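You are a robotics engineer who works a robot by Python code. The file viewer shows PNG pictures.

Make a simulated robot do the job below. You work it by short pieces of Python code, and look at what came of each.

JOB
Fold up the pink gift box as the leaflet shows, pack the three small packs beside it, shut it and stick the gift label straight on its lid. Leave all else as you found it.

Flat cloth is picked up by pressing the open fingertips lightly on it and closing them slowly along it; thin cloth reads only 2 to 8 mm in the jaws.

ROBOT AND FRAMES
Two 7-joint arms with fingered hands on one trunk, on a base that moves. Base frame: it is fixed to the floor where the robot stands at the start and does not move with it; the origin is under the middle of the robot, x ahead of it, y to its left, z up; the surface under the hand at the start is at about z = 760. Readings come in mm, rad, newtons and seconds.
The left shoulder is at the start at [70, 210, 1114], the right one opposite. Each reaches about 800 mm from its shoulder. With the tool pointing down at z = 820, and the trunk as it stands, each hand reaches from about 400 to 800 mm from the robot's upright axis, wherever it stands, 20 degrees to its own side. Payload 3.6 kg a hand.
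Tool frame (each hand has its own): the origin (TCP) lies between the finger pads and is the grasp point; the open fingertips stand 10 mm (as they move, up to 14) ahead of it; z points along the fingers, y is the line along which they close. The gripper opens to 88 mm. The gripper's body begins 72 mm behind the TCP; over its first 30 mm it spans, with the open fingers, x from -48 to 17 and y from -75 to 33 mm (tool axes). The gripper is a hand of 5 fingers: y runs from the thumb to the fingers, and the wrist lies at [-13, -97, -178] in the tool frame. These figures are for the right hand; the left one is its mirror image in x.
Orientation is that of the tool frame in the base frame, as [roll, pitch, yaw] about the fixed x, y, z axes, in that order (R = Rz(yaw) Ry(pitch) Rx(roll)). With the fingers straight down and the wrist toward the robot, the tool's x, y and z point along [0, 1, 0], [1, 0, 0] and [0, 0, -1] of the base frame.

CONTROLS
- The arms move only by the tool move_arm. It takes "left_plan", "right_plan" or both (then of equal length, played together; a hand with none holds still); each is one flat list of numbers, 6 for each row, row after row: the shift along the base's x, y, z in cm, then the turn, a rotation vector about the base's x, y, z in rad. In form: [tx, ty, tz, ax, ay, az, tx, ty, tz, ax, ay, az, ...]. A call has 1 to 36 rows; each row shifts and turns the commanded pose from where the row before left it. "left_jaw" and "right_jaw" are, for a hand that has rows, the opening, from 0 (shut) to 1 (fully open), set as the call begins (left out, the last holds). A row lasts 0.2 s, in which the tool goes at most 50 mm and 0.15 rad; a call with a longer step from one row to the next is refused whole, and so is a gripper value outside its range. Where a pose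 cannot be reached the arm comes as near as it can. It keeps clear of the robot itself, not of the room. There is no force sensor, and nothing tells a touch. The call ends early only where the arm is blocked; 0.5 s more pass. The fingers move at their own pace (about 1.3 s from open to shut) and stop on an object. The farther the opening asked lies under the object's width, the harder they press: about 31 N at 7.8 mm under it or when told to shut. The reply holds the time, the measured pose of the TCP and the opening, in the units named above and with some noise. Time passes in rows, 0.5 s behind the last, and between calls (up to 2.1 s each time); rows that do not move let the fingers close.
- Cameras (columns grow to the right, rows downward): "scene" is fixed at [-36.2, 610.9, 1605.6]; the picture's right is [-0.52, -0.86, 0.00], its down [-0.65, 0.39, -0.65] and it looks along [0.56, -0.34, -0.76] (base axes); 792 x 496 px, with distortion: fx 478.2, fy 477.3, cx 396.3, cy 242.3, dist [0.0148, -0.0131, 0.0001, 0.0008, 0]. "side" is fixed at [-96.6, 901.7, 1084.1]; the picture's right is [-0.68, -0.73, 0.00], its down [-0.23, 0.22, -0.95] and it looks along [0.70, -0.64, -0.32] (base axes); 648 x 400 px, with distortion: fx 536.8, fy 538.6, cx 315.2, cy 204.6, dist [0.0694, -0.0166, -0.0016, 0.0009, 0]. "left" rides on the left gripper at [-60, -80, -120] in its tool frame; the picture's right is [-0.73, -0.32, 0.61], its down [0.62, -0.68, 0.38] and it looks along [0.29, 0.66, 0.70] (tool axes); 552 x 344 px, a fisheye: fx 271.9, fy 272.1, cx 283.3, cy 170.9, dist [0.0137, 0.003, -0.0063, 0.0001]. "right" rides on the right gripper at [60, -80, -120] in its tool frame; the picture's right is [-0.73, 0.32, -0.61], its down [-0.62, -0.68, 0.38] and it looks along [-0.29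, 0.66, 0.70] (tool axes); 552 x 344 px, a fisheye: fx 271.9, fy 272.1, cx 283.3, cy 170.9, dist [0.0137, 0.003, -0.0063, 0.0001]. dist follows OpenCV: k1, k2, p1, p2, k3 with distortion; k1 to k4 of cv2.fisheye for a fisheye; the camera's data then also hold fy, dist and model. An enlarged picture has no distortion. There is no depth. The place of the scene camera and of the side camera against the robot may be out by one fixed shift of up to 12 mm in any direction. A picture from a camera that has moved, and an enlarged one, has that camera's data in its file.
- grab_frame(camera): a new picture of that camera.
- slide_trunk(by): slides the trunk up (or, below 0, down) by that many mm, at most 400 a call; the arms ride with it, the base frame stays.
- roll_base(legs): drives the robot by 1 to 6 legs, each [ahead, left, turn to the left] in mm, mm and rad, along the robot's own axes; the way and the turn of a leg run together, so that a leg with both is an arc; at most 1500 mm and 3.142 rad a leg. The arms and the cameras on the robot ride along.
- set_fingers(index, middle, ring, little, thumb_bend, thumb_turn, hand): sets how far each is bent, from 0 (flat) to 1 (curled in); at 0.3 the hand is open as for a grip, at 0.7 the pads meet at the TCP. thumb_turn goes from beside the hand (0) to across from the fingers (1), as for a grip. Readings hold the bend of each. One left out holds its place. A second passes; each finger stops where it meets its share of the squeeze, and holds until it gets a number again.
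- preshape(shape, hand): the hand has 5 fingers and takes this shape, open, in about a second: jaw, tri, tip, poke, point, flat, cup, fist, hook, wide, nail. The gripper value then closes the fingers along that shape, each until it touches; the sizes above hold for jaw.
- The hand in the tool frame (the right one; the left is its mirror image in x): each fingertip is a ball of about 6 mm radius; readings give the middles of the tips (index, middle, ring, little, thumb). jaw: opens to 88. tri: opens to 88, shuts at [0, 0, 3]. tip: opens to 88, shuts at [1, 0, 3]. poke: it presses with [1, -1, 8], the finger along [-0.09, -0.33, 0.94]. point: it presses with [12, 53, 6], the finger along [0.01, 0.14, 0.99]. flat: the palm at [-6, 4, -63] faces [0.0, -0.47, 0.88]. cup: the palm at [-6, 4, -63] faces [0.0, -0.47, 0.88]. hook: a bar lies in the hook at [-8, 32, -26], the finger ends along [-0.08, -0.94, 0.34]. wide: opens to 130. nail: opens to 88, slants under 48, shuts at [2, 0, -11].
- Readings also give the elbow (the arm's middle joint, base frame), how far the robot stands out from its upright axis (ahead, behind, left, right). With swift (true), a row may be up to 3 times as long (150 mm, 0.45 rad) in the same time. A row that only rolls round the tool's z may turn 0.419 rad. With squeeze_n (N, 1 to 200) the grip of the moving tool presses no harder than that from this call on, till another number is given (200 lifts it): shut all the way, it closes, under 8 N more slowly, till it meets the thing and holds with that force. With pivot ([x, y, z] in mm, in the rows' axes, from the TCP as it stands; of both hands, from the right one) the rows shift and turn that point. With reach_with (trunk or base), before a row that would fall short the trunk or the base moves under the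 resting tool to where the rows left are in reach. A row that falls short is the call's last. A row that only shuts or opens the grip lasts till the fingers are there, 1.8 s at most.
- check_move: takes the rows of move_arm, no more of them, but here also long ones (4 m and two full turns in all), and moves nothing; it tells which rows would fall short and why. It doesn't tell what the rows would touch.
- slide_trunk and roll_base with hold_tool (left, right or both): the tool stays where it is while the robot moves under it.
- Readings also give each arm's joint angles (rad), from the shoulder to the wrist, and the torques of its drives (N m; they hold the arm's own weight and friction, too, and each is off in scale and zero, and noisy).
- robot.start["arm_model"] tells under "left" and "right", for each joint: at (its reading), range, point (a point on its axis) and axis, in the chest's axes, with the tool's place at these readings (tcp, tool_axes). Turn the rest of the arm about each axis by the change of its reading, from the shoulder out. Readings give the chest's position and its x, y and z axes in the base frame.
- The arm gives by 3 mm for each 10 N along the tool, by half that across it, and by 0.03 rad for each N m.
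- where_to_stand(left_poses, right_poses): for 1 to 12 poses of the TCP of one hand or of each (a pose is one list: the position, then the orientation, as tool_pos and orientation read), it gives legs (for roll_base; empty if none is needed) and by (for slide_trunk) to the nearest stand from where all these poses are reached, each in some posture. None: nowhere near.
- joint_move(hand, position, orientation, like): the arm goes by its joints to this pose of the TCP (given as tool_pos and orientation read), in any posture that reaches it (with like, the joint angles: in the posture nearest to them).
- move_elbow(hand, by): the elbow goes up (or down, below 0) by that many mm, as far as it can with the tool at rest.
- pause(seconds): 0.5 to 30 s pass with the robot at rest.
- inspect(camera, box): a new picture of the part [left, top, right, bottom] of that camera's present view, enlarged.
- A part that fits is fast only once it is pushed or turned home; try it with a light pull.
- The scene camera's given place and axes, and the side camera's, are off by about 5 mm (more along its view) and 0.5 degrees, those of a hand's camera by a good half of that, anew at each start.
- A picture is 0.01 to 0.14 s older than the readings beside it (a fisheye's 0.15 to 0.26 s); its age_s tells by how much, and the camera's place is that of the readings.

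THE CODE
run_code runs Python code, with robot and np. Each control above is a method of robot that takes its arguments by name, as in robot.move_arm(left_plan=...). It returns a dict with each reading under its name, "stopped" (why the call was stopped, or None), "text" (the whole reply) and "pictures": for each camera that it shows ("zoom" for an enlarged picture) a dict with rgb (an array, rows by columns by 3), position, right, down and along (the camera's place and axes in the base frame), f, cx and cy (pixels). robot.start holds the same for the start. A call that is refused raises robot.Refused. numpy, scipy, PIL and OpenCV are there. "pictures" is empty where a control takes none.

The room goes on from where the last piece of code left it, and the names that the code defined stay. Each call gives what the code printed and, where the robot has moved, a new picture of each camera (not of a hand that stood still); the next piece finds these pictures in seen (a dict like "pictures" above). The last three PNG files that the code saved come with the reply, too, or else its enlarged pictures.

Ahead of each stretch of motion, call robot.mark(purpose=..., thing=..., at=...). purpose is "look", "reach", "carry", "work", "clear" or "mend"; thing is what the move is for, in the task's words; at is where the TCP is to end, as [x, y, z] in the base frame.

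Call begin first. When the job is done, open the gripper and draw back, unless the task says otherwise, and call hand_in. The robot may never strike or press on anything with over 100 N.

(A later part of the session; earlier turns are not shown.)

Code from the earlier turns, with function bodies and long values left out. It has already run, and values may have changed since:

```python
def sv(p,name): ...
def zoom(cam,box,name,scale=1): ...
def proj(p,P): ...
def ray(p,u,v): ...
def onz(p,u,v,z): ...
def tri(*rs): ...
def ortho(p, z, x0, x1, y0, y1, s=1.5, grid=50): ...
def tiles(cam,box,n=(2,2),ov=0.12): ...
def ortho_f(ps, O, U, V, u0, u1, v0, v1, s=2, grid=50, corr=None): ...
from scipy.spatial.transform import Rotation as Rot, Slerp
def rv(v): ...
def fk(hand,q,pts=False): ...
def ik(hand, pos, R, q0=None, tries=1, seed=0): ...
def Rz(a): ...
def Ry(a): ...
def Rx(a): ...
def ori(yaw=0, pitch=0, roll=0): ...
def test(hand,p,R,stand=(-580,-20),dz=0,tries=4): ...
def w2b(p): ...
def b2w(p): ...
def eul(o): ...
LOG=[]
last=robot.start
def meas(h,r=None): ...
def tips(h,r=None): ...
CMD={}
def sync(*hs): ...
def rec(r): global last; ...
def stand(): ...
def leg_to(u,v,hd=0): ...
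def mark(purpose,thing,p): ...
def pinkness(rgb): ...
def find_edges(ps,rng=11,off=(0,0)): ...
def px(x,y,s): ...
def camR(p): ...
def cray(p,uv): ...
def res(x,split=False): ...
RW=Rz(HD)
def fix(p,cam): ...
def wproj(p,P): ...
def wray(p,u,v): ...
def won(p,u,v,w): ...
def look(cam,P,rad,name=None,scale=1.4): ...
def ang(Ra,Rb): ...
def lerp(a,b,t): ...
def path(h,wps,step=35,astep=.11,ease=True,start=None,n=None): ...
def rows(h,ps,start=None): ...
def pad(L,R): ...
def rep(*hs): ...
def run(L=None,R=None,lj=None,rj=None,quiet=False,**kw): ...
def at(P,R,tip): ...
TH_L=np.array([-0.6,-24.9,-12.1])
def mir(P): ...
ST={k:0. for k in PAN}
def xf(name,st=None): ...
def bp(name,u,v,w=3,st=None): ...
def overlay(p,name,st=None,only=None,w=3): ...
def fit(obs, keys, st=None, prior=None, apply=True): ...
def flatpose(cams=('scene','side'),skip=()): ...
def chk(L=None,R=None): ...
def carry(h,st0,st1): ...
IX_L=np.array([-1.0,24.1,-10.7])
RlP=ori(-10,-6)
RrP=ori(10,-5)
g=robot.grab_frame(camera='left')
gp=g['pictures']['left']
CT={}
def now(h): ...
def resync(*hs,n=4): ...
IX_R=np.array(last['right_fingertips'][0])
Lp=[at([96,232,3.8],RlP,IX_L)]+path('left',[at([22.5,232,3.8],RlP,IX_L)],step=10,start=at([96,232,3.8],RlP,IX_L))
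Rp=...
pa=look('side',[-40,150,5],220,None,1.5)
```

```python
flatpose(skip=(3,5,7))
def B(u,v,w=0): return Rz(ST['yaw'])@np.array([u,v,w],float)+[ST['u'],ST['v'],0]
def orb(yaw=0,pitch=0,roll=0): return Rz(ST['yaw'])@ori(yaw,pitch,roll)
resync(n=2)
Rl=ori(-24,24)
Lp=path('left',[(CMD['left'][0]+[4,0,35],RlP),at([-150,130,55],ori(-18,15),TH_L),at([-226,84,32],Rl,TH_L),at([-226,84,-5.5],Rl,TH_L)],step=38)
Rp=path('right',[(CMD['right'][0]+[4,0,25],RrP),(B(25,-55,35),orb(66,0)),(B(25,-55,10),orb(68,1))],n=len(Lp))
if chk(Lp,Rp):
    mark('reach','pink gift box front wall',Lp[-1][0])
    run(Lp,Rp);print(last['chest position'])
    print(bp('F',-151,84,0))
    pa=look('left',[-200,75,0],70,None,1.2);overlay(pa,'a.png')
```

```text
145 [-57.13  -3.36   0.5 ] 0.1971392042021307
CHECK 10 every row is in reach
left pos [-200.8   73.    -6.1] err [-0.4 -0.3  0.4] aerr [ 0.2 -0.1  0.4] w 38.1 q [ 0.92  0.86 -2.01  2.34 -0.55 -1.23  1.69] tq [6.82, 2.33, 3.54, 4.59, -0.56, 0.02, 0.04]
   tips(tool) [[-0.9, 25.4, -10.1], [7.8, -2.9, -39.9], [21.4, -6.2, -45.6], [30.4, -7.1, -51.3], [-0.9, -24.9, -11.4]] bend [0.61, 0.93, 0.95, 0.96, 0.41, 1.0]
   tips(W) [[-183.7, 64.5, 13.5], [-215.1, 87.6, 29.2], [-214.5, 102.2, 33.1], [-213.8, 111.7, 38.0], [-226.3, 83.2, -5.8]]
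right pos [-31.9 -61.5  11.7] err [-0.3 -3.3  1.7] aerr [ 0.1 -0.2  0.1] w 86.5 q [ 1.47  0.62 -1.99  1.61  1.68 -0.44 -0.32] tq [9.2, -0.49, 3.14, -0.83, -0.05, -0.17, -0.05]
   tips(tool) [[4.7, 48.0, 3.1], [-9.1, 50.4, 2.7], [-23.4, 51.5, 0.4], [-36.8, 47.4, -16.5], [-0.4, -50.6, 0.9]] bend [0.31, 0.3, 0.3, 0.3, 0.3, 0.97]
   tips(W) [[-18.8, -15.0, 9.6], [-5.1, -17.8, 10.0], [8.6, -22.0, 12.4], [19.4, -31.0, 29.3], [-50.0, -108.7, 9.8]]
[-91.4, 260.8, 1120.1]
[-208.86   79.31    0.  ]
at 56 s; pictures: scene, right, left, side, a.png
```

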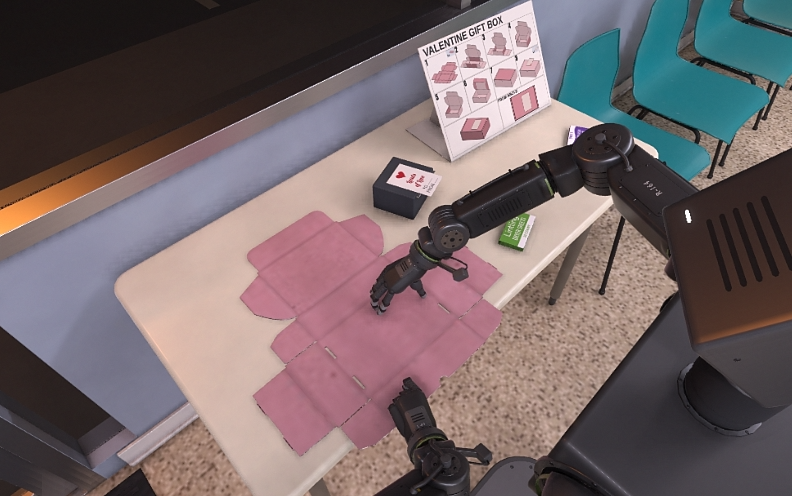

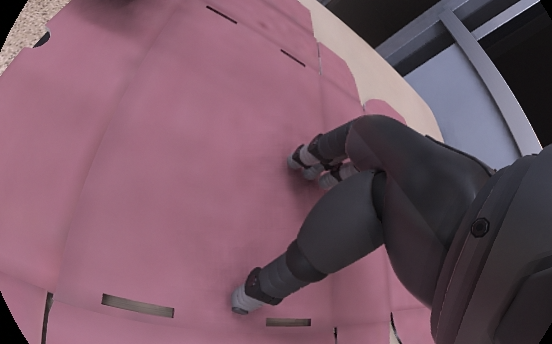

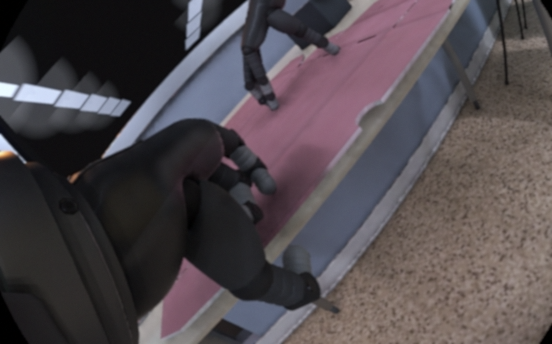

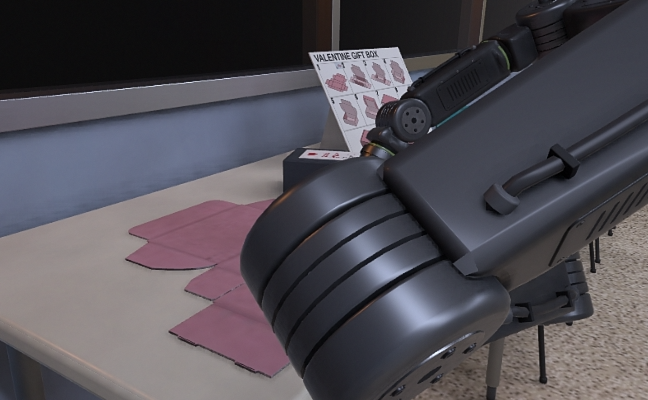

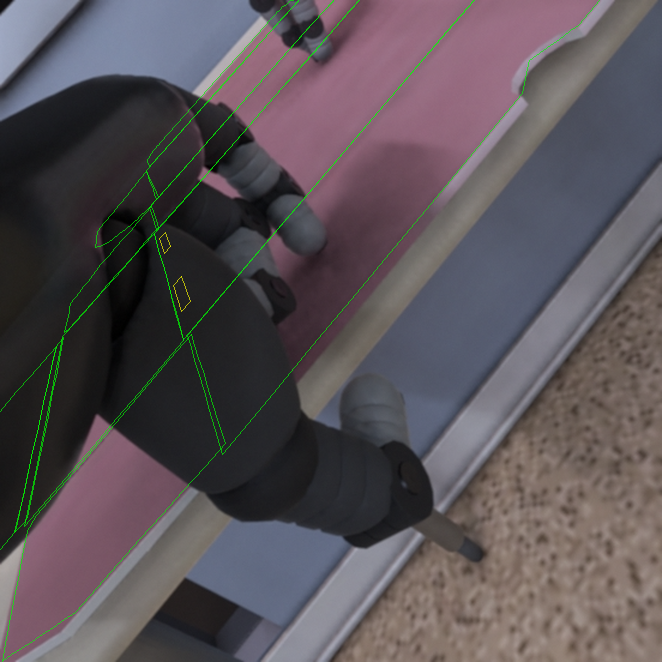

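```python
def stw(**k): s=dict(ST);s.update(k);return s
def fw(th,r,pit,v=86): return at(bp('F',-79.5-r,v,-6.3,stw(F=th)),ori(-24,pit),TH_L)
wp=[fw(0,65,24)]+[fw(t,np.interp(t,[0,40,115],[64,61,58]),np.interp(t,[0,60,115],[24,18,12])) for t in range(10,116,15)]
Lp=path('left',wp,step=12)
mark('work','pink gift box front wall',Lp[-1][0])
run(Lp)
pa=look('scene',B(-70,-30,40),200,None,1.3);overlay(pa,'a.png',stw(F=115),only=['base','F','eFL','eFR'])
Lp=path('left',[fw(t,60,14) for t in (100,85,70,55)],step=16)
mark('clear','pink gift box front wall',Lp[-1][0])
run(Lp)
pb=look('scene',B(-70,-30,40),200,None,1.3);overlay(pb,'b.png',stw(F=90),only=['base','F','eFL','eFR'])
```

```text
left pos [-96.5  71.   49. ] err [-1.3 -0.7 -1.7] aerr [-0.  -0.1 -0. ] w 37.7 q [ 1.28  0.81 -1.84  2.22  0.22 -1.03  1.43] tq [11.13, 0.28, 6.94, 1.19, -0.96, -0.08, 0.03]
   tips(tool) [[-0.9, 25.4, -10.1], [7.8, -2.9, -39.9], [21.4, -6.2, -45.6], [30.4, -7.1, -51.3], [-1.6, -24.5, -11.8]] bend [0.61, 0.93, 0.95, 0.96, 0.42, 1.0]
   tips(W) [[-76.1, 60.9, 64.2], [-103.5, 82.7, 87.4], [-102.0, 96.9, 92.3], [-100.2, 106.0, 97.7], [-121.3, 80.3, 55.4]]
left pos [-156.2   72.1   39.6] err [-3.   1.  -0.8] aerr [0.1 0.3 0.1] w 38.2 q [ 1.18  0.85 -1.89  2.39  0.02 -1.18  1.51] tq [7.75, 0.54, 4.7, 3.37, -0.56, 0.08, 0.01]
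   tips(tool) [[-0.9, 25.4, -10.1], [7.8, -2.9, -39.9], [21.4, -6.2, -45.6], [30.4, -7.1, -51.3], [-0.4, -25.7, -11.6]] bend [0.61, 0.93, 0.95, 0.96, 0.41, 1.0]
   tips(W) [[-136.2, 62.2, 55.4], [-164.2, 84.2, 77.7], [-162.9, 98.5, 82.5], [-161.3, 107.6, 87.8], [-181.7, 82.9, 44.8]]
at 62 s; pictures: scene, right, left, side, a.png, b.png
```

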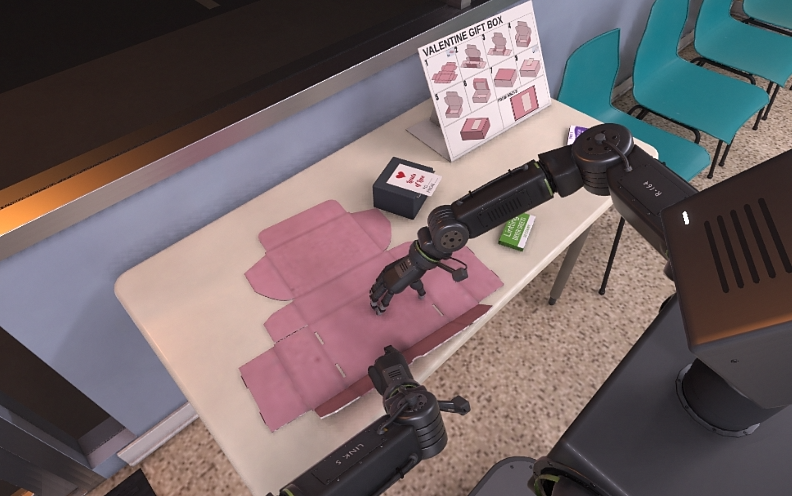

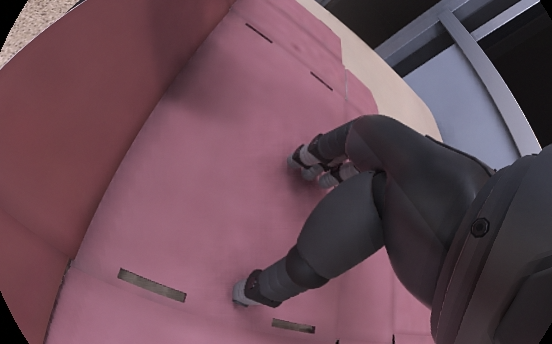

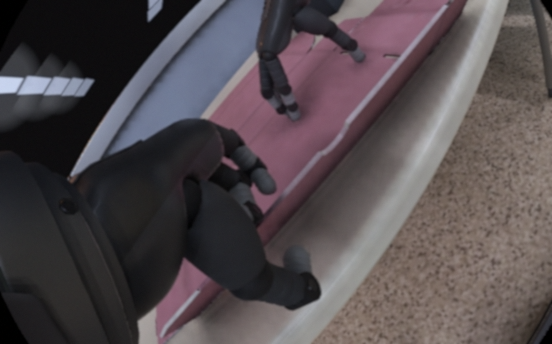

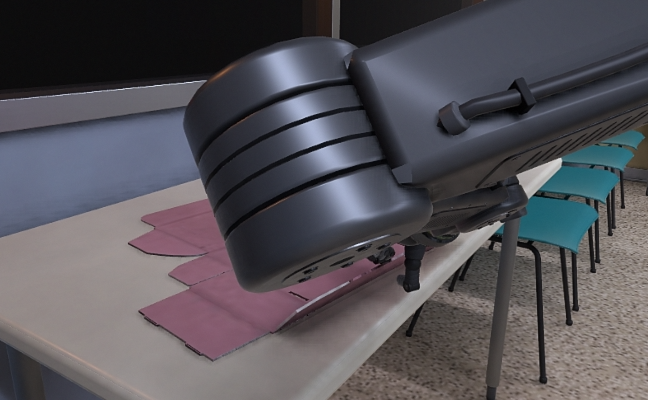

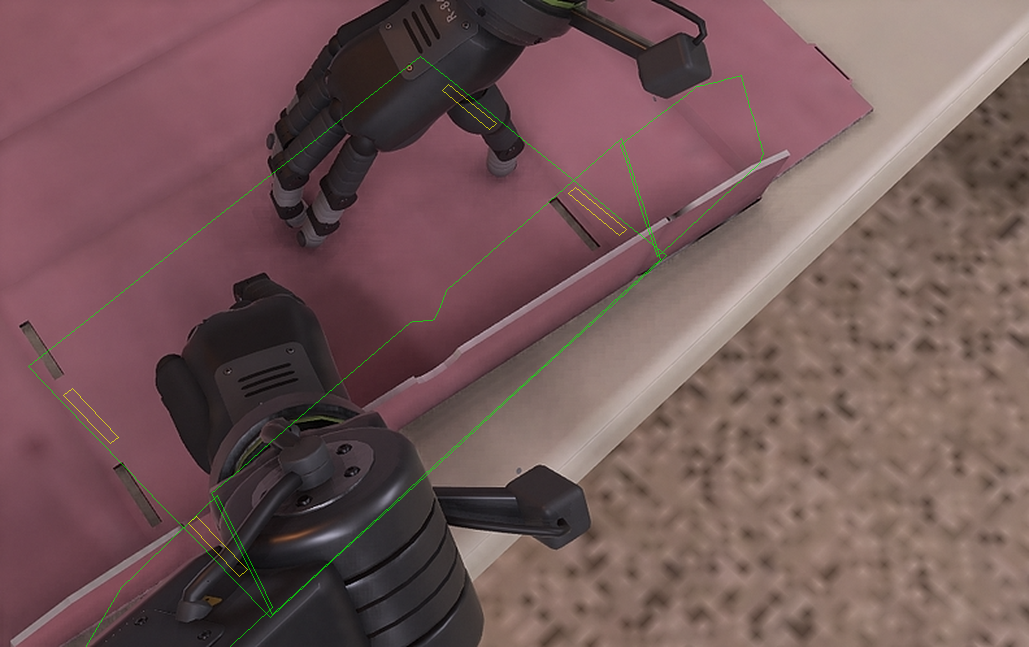

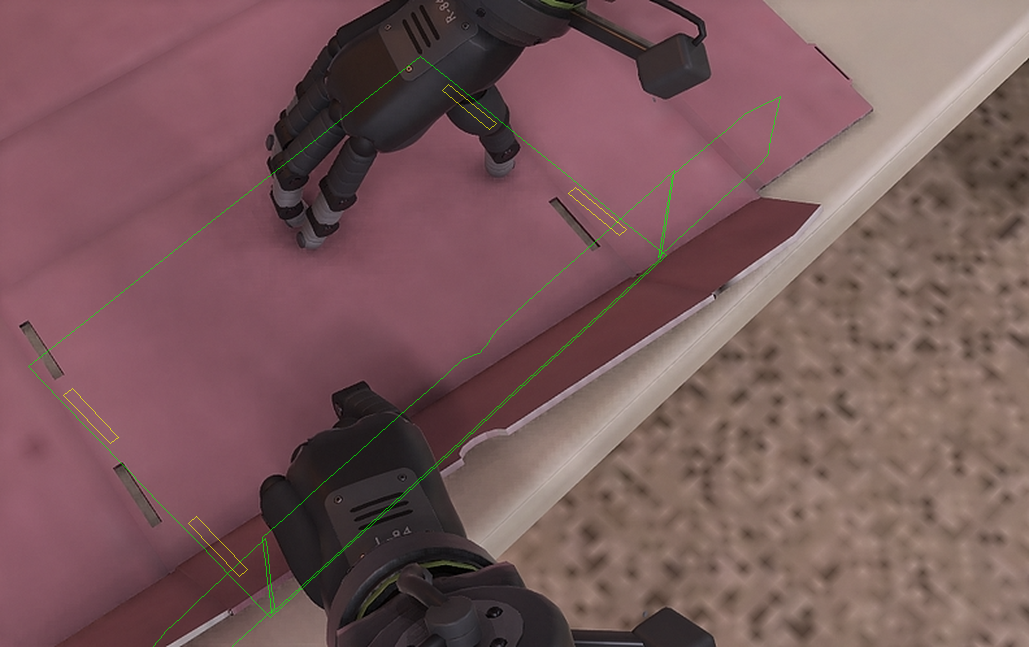

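```python
fit([(pb,(42,349),'base',(41.5,116.7,3)),(pb,(137,495),'base',(-41.5,116.7,3)),(pb,(574,222),'base',(-41.5,-116.7,3))],['u','v','yaw'])
flatpose(skip=(3,5,7))
ST['F']=70;fit([(pa,(666,217),'F',(-151,-119.5,3)),(pa,(786,151),'F',(-132,-194.7,3)),(pa,(12,641),'F',(-132,194.7,3)),(pa,(413,377),'F',(-151,11,3))],['F'])
overlay(pa,'a.png',only=['base','F','eFL','eFR'])
ST['F']=40;fit([(pb,(713,294),'F',(-151,-119.5,3)),(pb,(820,205),'F',(-132,-194.7,3)),(pb,(228,611),'F',(-151,119.5,3))],['F'])
overlay(pb,'b.png',only=['base','F','eFL','eFR'])
print([(l['right_joint torques'],l['right_tool_pos'],l['right_fingertips'],l['left_joint torques']) for l in LOG[-3:]])
```

```text
{'u': -35.2, 'v': 0.4, 'yaw': -8.8} res [0.5 0.6 0.1]
134 [-35.11   0.81  -8.86] 0.20405257311050504
{'F': 77.1} res [1.1 0.5 1.  0.1]
{'F': 46.8} res [1.  0.6 1.1]
[([9.2, -0.49, 3.14, -0.83, -0.05, -0.17, -0.05], [426.6, 321.5, 771.3], [[4.7, 48.0, 3.1], [-9.1, 50.4, 2.7], [-23.4, 51.5, 0.4], [-36.8, 47.4, -16.5], [-0.4, -50.6, 0.9]], [6.82, 2.33, 3.54, 4.59, -0.56, 0.02, 0.04]), ([8.18, -0.48, 2.28, 0.4, 0.33, -0.64, 0.03], [426.2, 321.4, 771.9], [[4.7, 48.0, 3.1], [-8.8, 51.0, 3.3], [-23.4, 51.5, 0.4], [-36.8, 47.4, -16.5], [0.8, -46.7, 1.3]], [11.13, 0.28, 6.94, 1.19, -0.96, -0.08, 0.03]), ([9.67, -0.19, 1.92, -1.45, -0.22, -0.73, -0.07], [426.3, 321.8, 771.3], [[4.7, 48.0, 3.1], [-9.4, 49.2, 2.7], [-23.4, 51.5, 0.4], [-36.8, 47.4, -16.5], [1.1, -46.8, 1.1]], [7.75, 0.54, 4.7, 3.37, -0.56, 0.08, 0.01])]
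at 65 s; pictures: a.png, b.png
```

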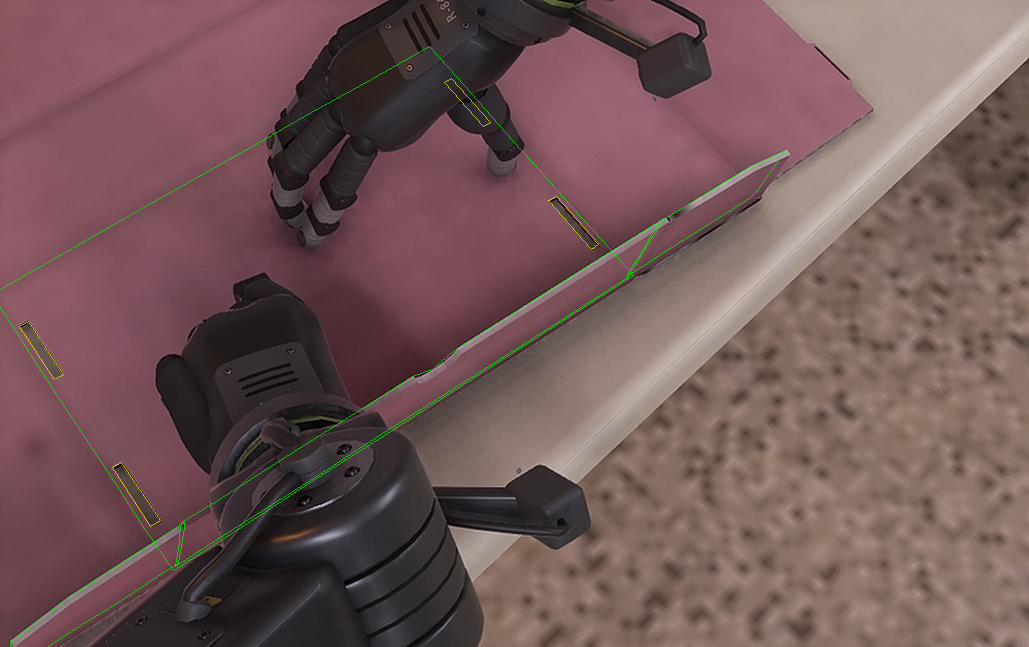

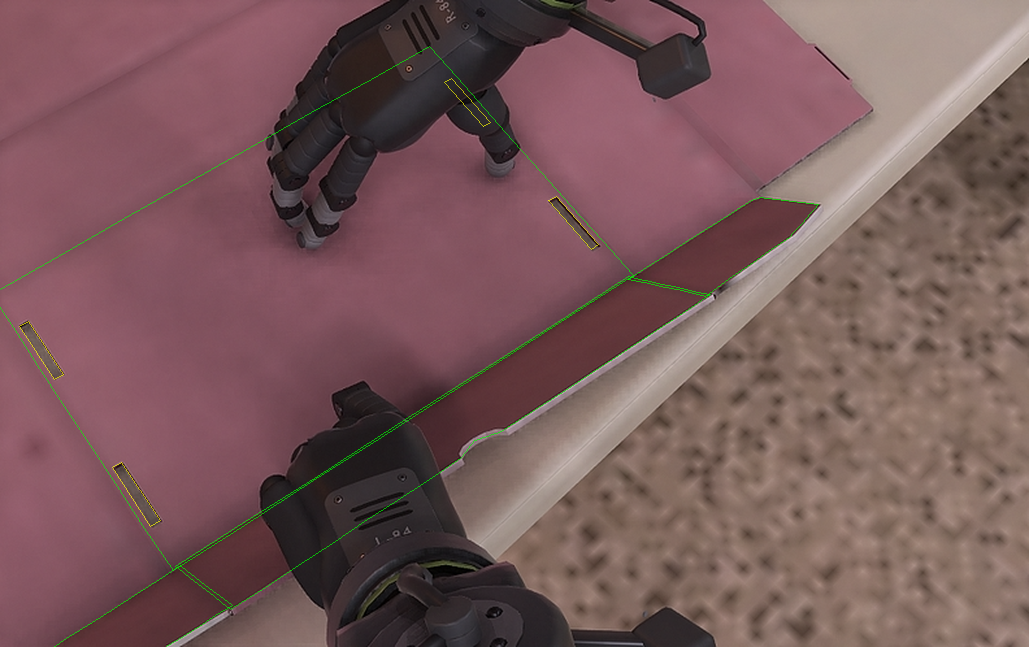

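```python
Rp=[(CMD['right'][0]+[0,0,-2.5],CMD['right'][1])]
def fw(th,r,pit,v=45): return at(bp('F',-79.5-r,v,-6.3,stw(F=th)),ori(-22,pit),TH_L)
wp=[fw(40,64,18)]+[fw(t,np.interp(t,[47,125],[61,58]),np.interp(t,[47,125],[18,10])) for t in (55,70,85,100,112,124)]
Lp=path('left',wp,step=12)
mark('work','pink gift box front wall',Lp[-1][0])
run(Lp,Rp)
pa=look('scene',B(-60,-30,40),220,None,1.3);overlay(pa,'a.png',stw(F=124),only=['base','F','eFL','eFR'])
```

```text
left pos [-59.4  43.6  46.6] err [-3.3 -0.5  0.2] aerr [0.2 0.2 0.1] w 39.6 q [ 1.32  0.66 -1.82  2.04  0.36 -1.03  1.41] tq [12.06, 0.23, 7.2, 0.47, -1.15, 0.1, 0.04]
   tips(tool) [[-0.9, 25.4, -10.1], [7.8, -2.9, -39.9], [21.4, -6.2, -45.6], [30.4, -7.1, -51.3], [-0.3, -26.6, -11.5]] bend [0.61, 0.93, 0.95, 0.96, 0.39, 1.0]
   tips(W) [[-38.2, 34.1, 60.9], [-65.6, 54.4, 85.5], [-64.4, 68.6, 90.5], [-62.8, 77.6, 96.0], [-85.7, 53.8, 53.4]]
right pos [-32.  -60.7  11.5] err [-0.3 -2.6  4. ] aerr [ 0.3 -0.5  0.2] w 77.6 q [ 1.47  0.62 -1.99  1.61  1.68 -0.44 -0.33] tq [8.02, -1.27, 0.95, -1.14, -0.05, -0.91, 0.07]
   tips(tool) [[4.7, 48.0, 3.1], [-9.4, 49.2, 2.7], [-23.4, 51.5, 0.4], [-36.8, 47.4, -16.5], [-0.1, -47.2, 1.4]] bend [0.31, 0.3, 0.3, 0.3, 0.38, 0.97]
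   tips(W) [[-18.9, -14.2, 9.6], [-5.3, -18.3, 10.2], [8.5, -21.2, 12.6], [19.2, -30.3, 29.5], [-49.0, -104.7, 8.9]]
at 69 s; pictures: scene, left, side, a.png
```

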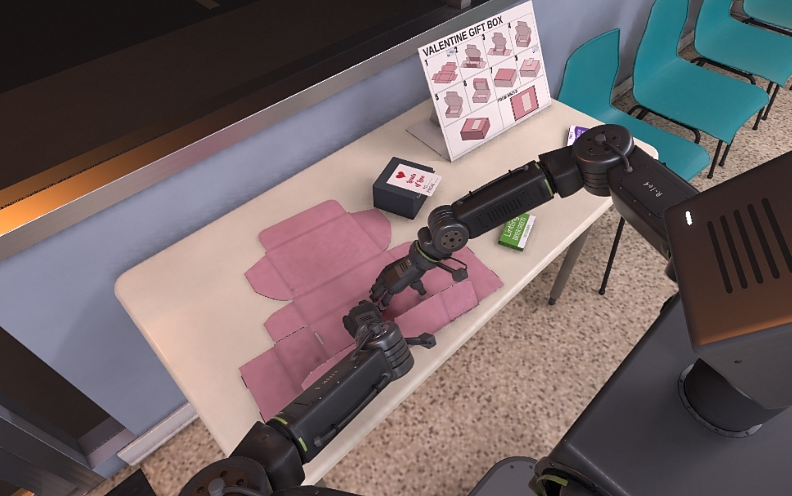

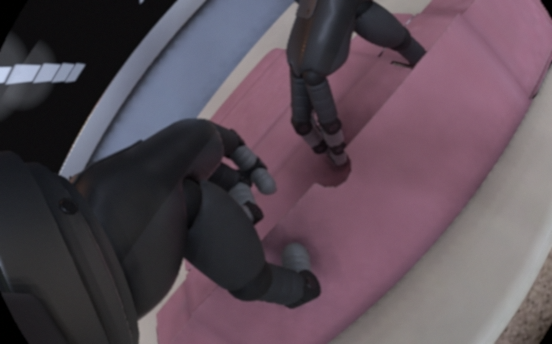

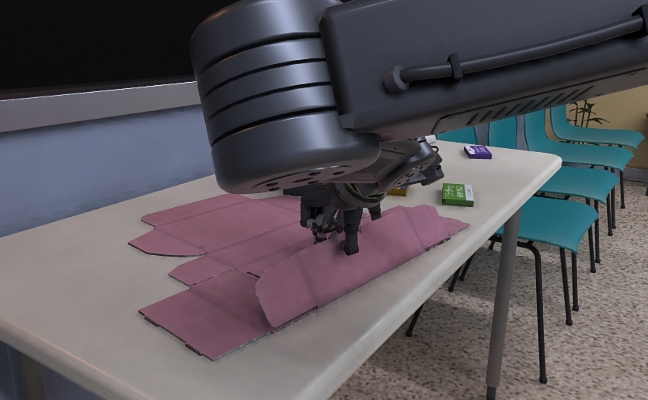

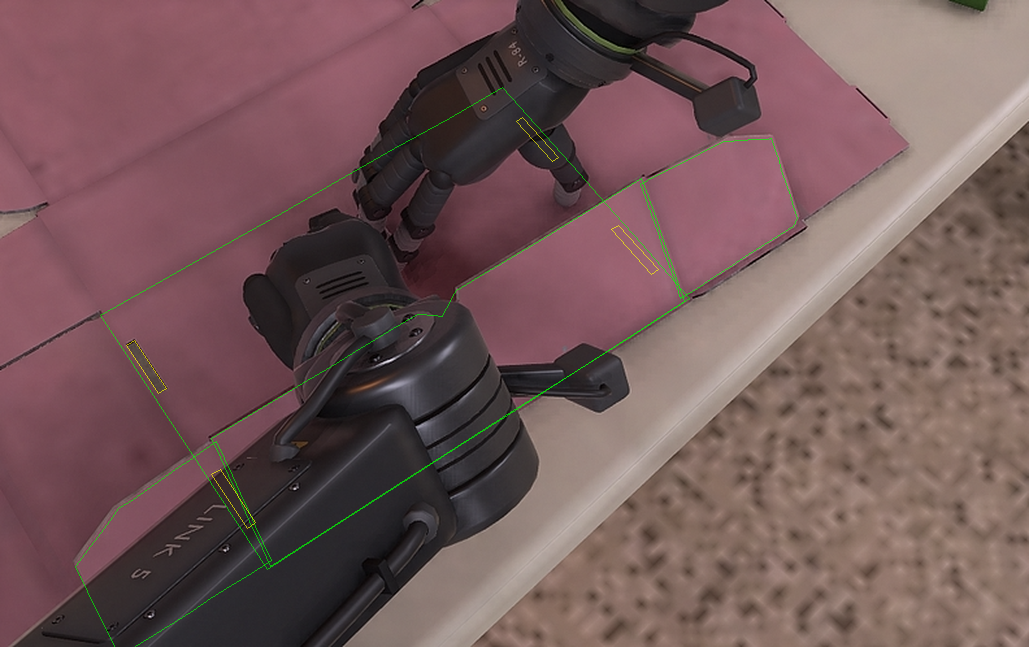

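```python
Lp=path('left',[fw(t,r,12) for t,r in ((110,60),(95,63),(76,70))],step=14)
mark('clear','pink gift box front wall',Lp[-1][0])
run(Lp)
pa=look('scene',B(-60,-30,40),220,None,1.3);overlay(pa,'a.png',stw(F=90),only=['base','F','eFL','eFR'])
pb=look('side',B(-70,120,35),130,None,1.5);overlay(pb,'b.png',stw(F=90),only=['base','F','eFL','eFR'])
```

```text
left pos [-107.4   51.6   61. ] err [-1.6 -0.2  0.2] aerr [0.1 0.2 0. ] w 37.6 q [ 1.3   0.74 -1.83  2.26  0.26 -1.16  1.48] tq [10.2, 0.84, 5.35, 3.04, -0.46, 0.04, 0.04]
   tips(tool) [[-0.9, 25.4, -10.1], [7.8, -2.9, -39.9], [21.4, -6.2, -45.6], [30.4, -7.1, -51.3], [-1.0, -25.8, -12.1]] bend [0.61, 0.93, 0.95, 0.96, 0.41, 1.0]
   tips(W) [[-86.6, 42.2, 76.1], [-114.7, 62.9, 99.5], [-113.7, 77.2, 104.4], [-112.2, 86.3, 109.8], [-133.5, 61.0, 67.6]]
at 72 s; pictures: scene, left, side, a.png, b.png
```

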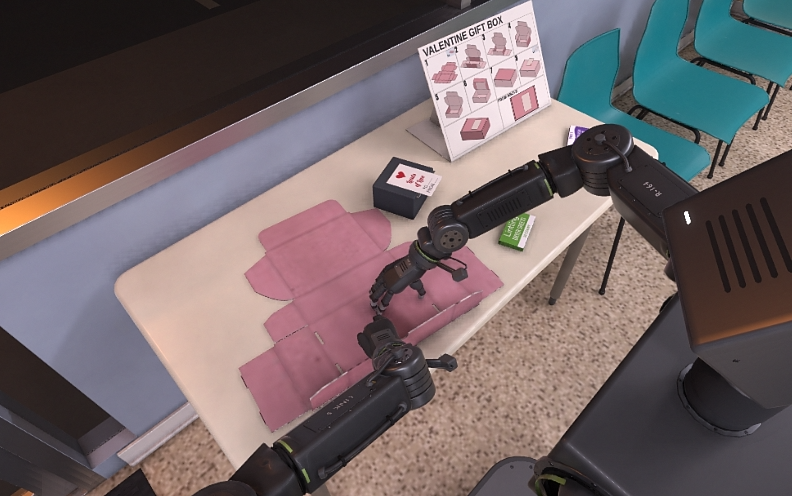

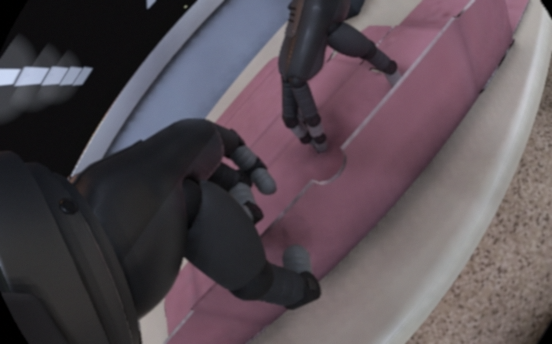

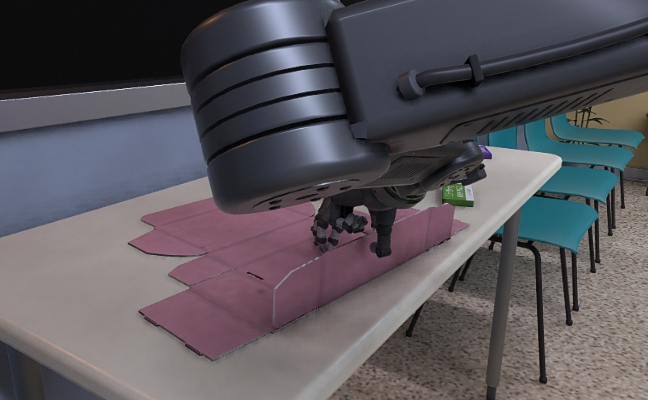

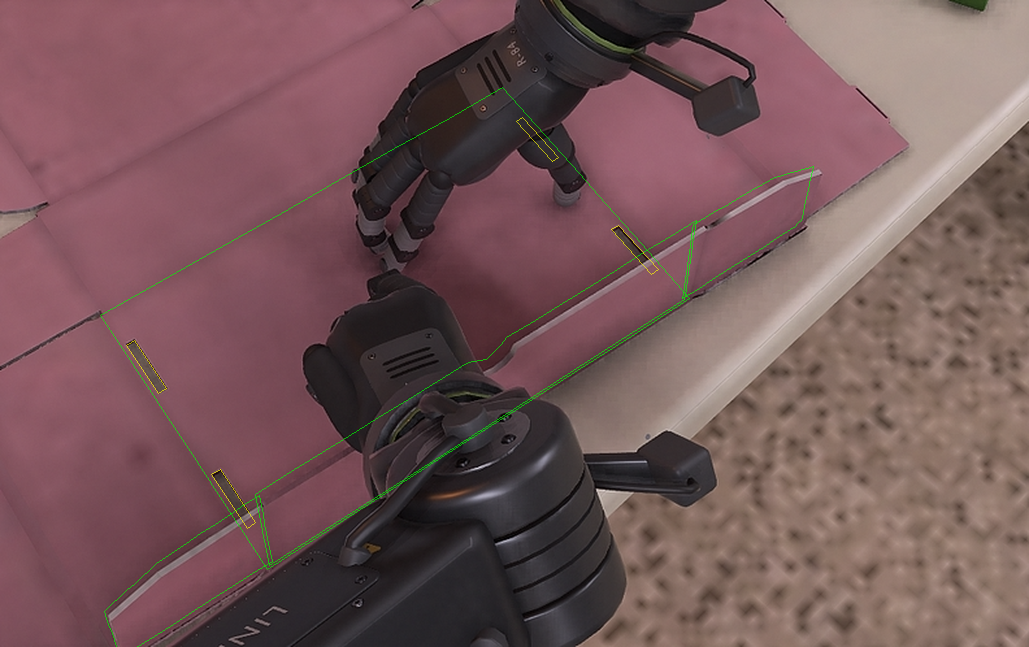

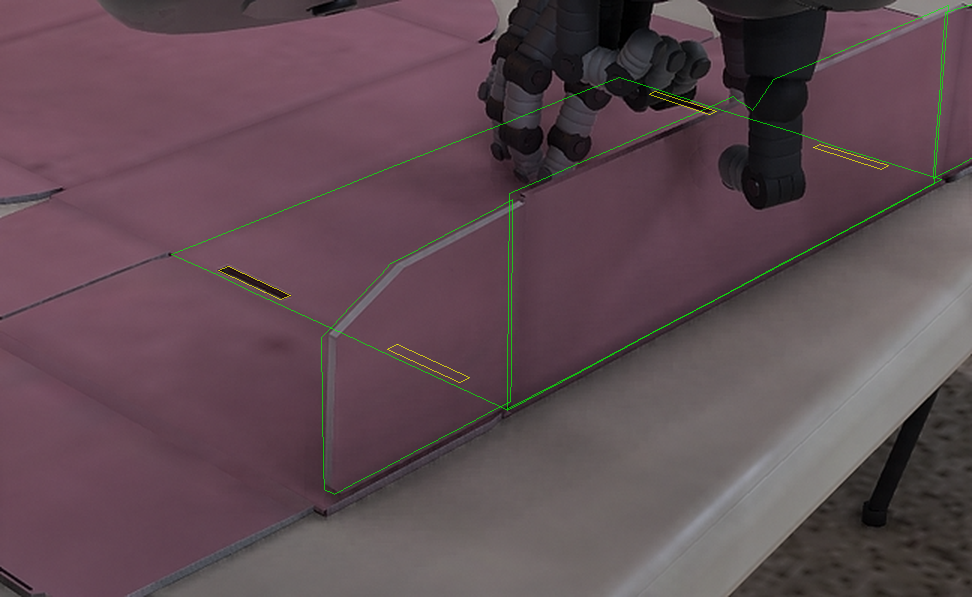

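```python
ST['F']=87;fit([(pa,(702,225),'F',(-151,-119.5,3)),(pa,(819,170),'F',(-132,-194.7,3)),(pa,(107,615),'F',(-132,194.7,3)),(pb,(328,333),'F',(-132,194.7,3)),(pb,(516,196),'F',(-151,119.5,3))],['F'])
pb2=look('side',B(-70,120,35),130,None,1.5);overlay(pb2,'b.png',only=['base','F','eFL','eFR'])
print(last['t'],last['chest position'])
```

```text
{'F': 87.4} res [0.7 1.3 0.5 2.1 0.4]
70.8 [-90.7, 260.7, 1119.7]
at 75 s; pictures: b.png
```

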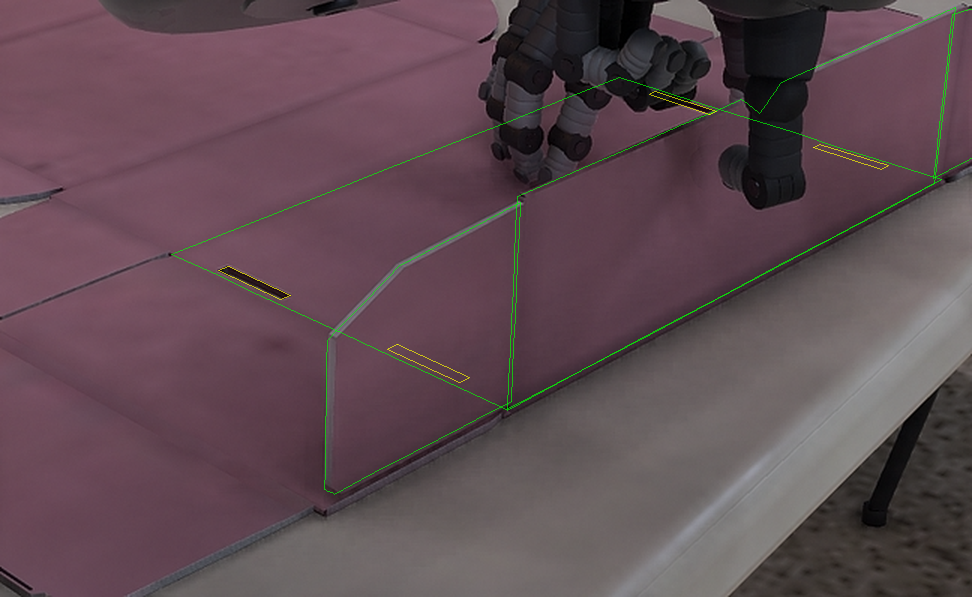

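```python
CMD['right']=meas('right');resync('left',n=2)
Rl=orb(-90,0,-20)
tg=stw(u=-135,v=0,yaw=0)
Lp=path('left',[(CMD['left'][0]+[-5,0,32],ori(-28,8)),(B(-62,40,102),orb(-60,0,-8)),(B(-52,30,70),orb(-85,0,-18)),(B(-58,30,14),Rl)],step=30,astep=.13)
Rp=path('right',[(CMD['right'][0]+[0,-20,45],ori(66,3)),([-30,-230,90],ori(60,14)),([10,-270,75],ori(58,18))],n=len(Lp)-2)
e=Lp[-1];p2=(B(-72,30,13),Rl);CM=dict(CMD);CMD['left']=p2;p3=carry('left',ST,tg);CMD.update(CM)
if chk(Lp+[p2]+path('left',[p3],start=p2),Rp):
    mark('reach','pink gift box',Lp[-1][0])
    run(Lp,Rp,lj=1.0)
    pa=look('scene',B(-40,0,30),220,None,1.3);overlay(pa,'a.png',only=['base','F','eFL','eFR'])
```

```text
CHECK 20 every row is in reach
left pos [-88.   38.1  13.3] err [-0.2 -1.2 -0.7] aerr [-0.2  0.  -0.1] w 81.2 q [ 1.32  0.43 -1.76  1.25  2.22 -1.12 -1.07] tq [13.45, 0.14, 5.81, 1.14, 0.42, -0.04, 0.02]
   tips(tool) [[0.2, 48.5, 1.9], [7.8, -2.9, -39.9], [21.4, -6.2, -45.6], [30.4, -7.1, -51.3], [0.1, -49.9, 1.3]] bend [0.31, 0.93, 0.95, 0.96, 0.33, 0.98]
   tips(W) [[-96.0, -9.7, 11.7], [-66.8, 37.9, 48.1], [-51.8, 38.9, 48.8], [-41.3, 38.2, 51.1], [-80.6, 87.5, 11.9]]
right pos [   8.8 -269.6   69.3] err [-1.2  0.4 -5.7] aerr [0.1 0.9 0.2] w 81.5 q [ 1.24  1.12 -1.58  1.47  2.41 -0.64 -1.24] tq [11.04, 1.75, 6.05, -0.7, 0.42, 0.28, 0.07]
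   tips(tool) [[4.7, 48.0, 3.1], [-9.4, 49.2, 2.7], [-23.4, 51.5, 0.4], [-36.8, 47.4, -16.5], [-0.4, -49.9, 1.4]] bend [0.31, 0.3, 0.3, 0.3, 0.34, 0.97]
   tips(W) [[29.6, -227.6, 81.0], [42.1, -234.1, 81.5], [54.8, -240.3, 84.2], [61.6, -255.1, 98.9], [-15.9, -309.8, 52.9]]
at 82 s; pictures: scene, right, left, side, a.png
```

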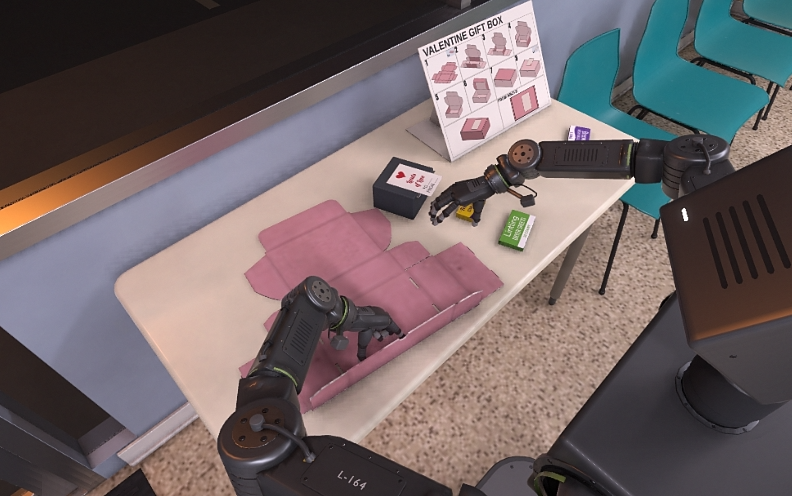

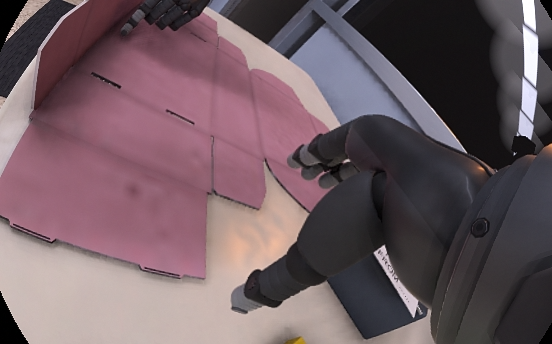

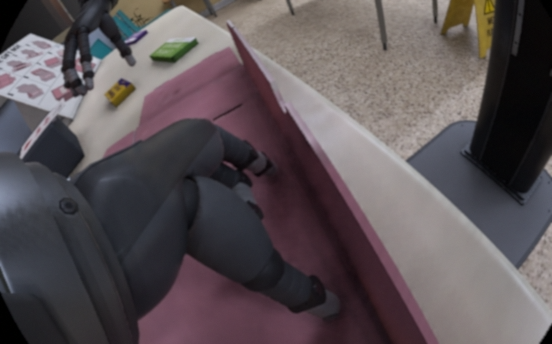

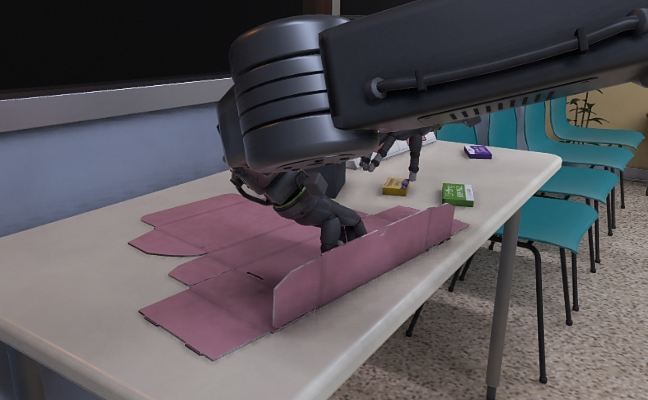

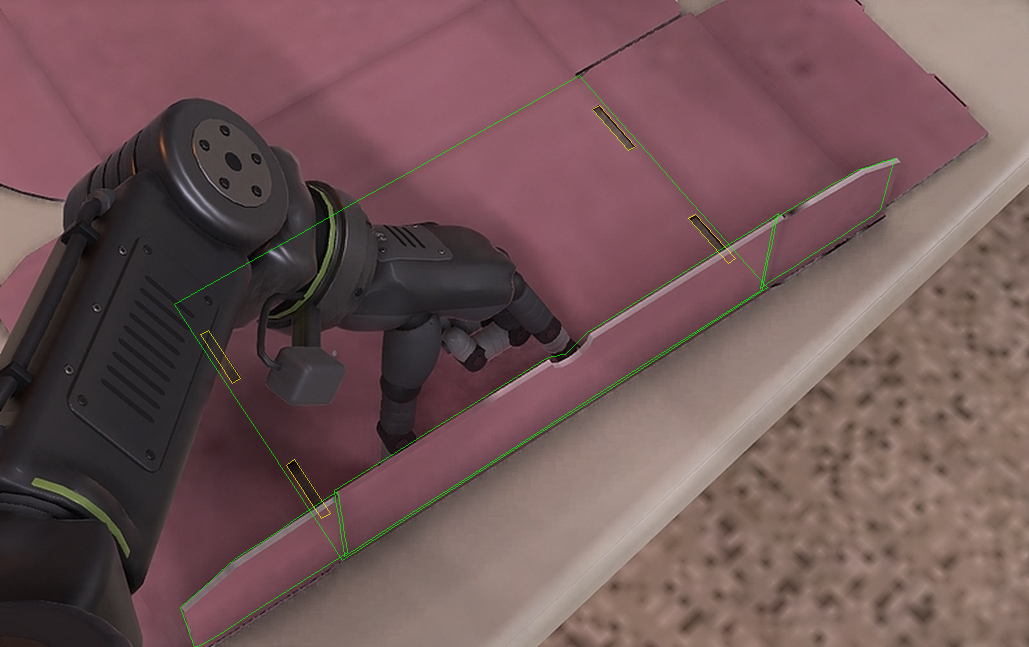

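```python
resync('right',n=2)
def hold_at(st,u,v,w,R): return (Rz(st['yaw'])@np.array([u,v,w],float)+[st['u'],st['v'],0],Rz(st['yaw'])@R)
Rq=ori(-90,0,-20)
wp=[hold_at(ST,-72,30,13.5,Rq),hold_at(stw(u=-75,v=0,yaw=-3.5),-72,30,13.5,Rq),hold_at(stw(u=-110,v=0,yaw=0),-72,30,13.5,Rq),hold_at(tg,-72,30,13.5,Rq)]
Lp=path('left',wp,step=13)
mark('carry','pink gift box',Lp[-1][0])
run(Lp)
ST.update(u=-135,v=0,yaw=0,F=86.5);flatpose(skip=(3,5,7));flatpose(skip=(3,5,7))
pa=look('scene',B(60,0,20),330,None,1.3);overlay(pa,'a.png')
```

```text
left pos [-206.5   28.8   12.3] err [ 0.5 -1.2 -1.2] aerr [ 0.1 -0.   0.1] w 80.9 q [ 1.38  0.66 -1.94  1.88  1.96 -0.69 -0.59] tq [10.56, 0.57, 5.49, 2.49, 0.25, 0.2, 0.06]
   tips(tool) [[0.2, 48.5, 1.9], [7.8, -2.9, -39.9], [21.4, -6.2, -45.6], [30.4, -7.1, -51.3], [0.1, -49.9, 1.3]] bend [0.31, 0.93, 0.95, 0.96, 0.34, 0.98]
   tips(W) [[-206.9, -19.7, 10.4], [-185.6, 31.7, 47.2], [-170.8, 35.0, 47.9], [-160.4, 35.9, 50.1], [-207.0, 78.7, 11.1]]
147 [-133.9     0.92    0.42] 0.19261634839334071
147 [-133.91    0.88    0.43] 0.2196054619010681
at 91 s; pictures: scene, left, side, a.png
```

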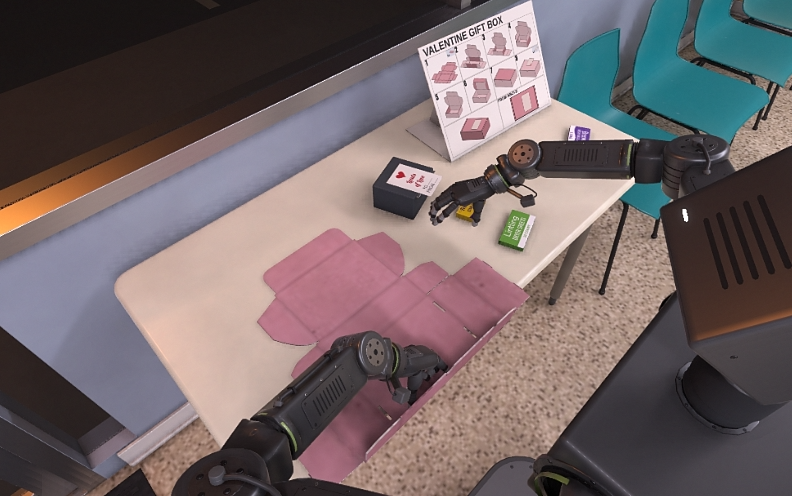

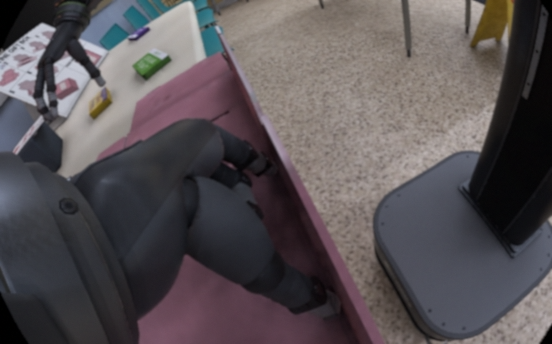

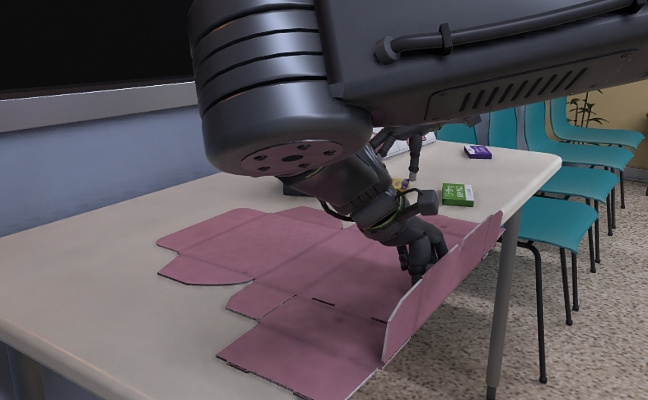

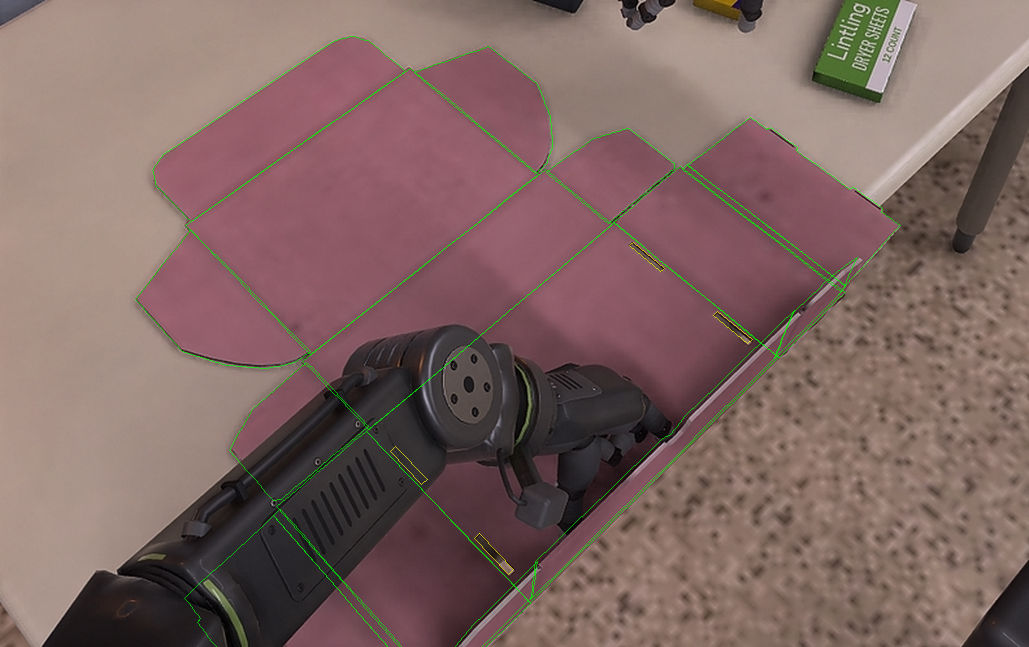

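```python
rec(robot.preshape(shape='flat',hand='right'));print(last['right_fingertips'],last['right_grip_width'])
MID_R=np.array(last['right_fingertips'][1])
Rr=ori(58,16)
Rp=path('right',[at([80,-200,45],Rr,MID_R),at([84,-194,14],Rr,MID_R)],step=20)
p,R=CMD['left']
Lp=path('left',[(p+[1,0,-11],R)],n=len(Rp))
if chk(Lp,Rp):
    mark('work','pink gift box back wall',Lp[-1][0])
    run(Lp,Rp)
    pb=look('side',B(130,60,20),280,None,1.5);overlay(pb,'b.png')
```

```text
[[8.7, 78.8, -18.1], [-8.6, 84.6, -12.6], [-27.1, 79.2, -17.7], [-44.2, 61.3, -27.1], [41.3, 42.7, -36.0]] 0.0
CHECK 6 every row is in reach
left pos [-206.9   30.9    1.7] err [-0.9  0.9 -0.8] aerr [ 0.1 -0.   0.1] w 80.9 q [ 1.36  0.64 -1.96  1.85  1.97 -0.68 -0.61] tq [10.31, 0.1, 4.37, 1.56, -0.04, 0.12, -0.01]
   tips(tool) [[-0.8, 49.3, 1.9], [7.8, -2.9, -39.9], [21.4, -6.2, -45.6], [30.4, -7.1, -51.3], [0.1, -49.9, 1.3]] bend [0.3, 0.93, 0.95, 0.96, 0.36, 0.97]
   tips(W) [[-208.3, -18.4, 0.1], [-186.0, 33.8, 36.6], [-171.2, 37.1, 37.3], [-160.8, 38.0, 39.6], [-207.4, 80.8, 0.6]]
right pos [  37. -259.  -24.] err [ 1.5 -3.6 -2.5] aerr [-0.3 -0.2 -0. ] w 0.0 q [ 1.03  0.88 -1.48  1.13  2.45 -0.65 -1.46] tq [11.69, 3.08, 5.03, 0.04, 0.44, 0.22, 0.06]
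   tips(tool) [[9.6, 78.7, -18.4], [-8.6, 89.2, -15.4], [-27.5, 82.7, -20.4], [-45.8, 65.7, -31.3], [33.4, 47.8, -40.6]] bend [0.0, 0.0, 0.0, 0.0, 0.32, 0.0]
   tips(W) [[66.1, -193.9, 15.2], [87.4, -194.3, 15.3], [99.3, -210.8, 18.4], [104.5, -236.9, 24.4], [26.9, -211.6, 27.9]]
at 97 s; pictures: scene, right, left, side, b.png
```

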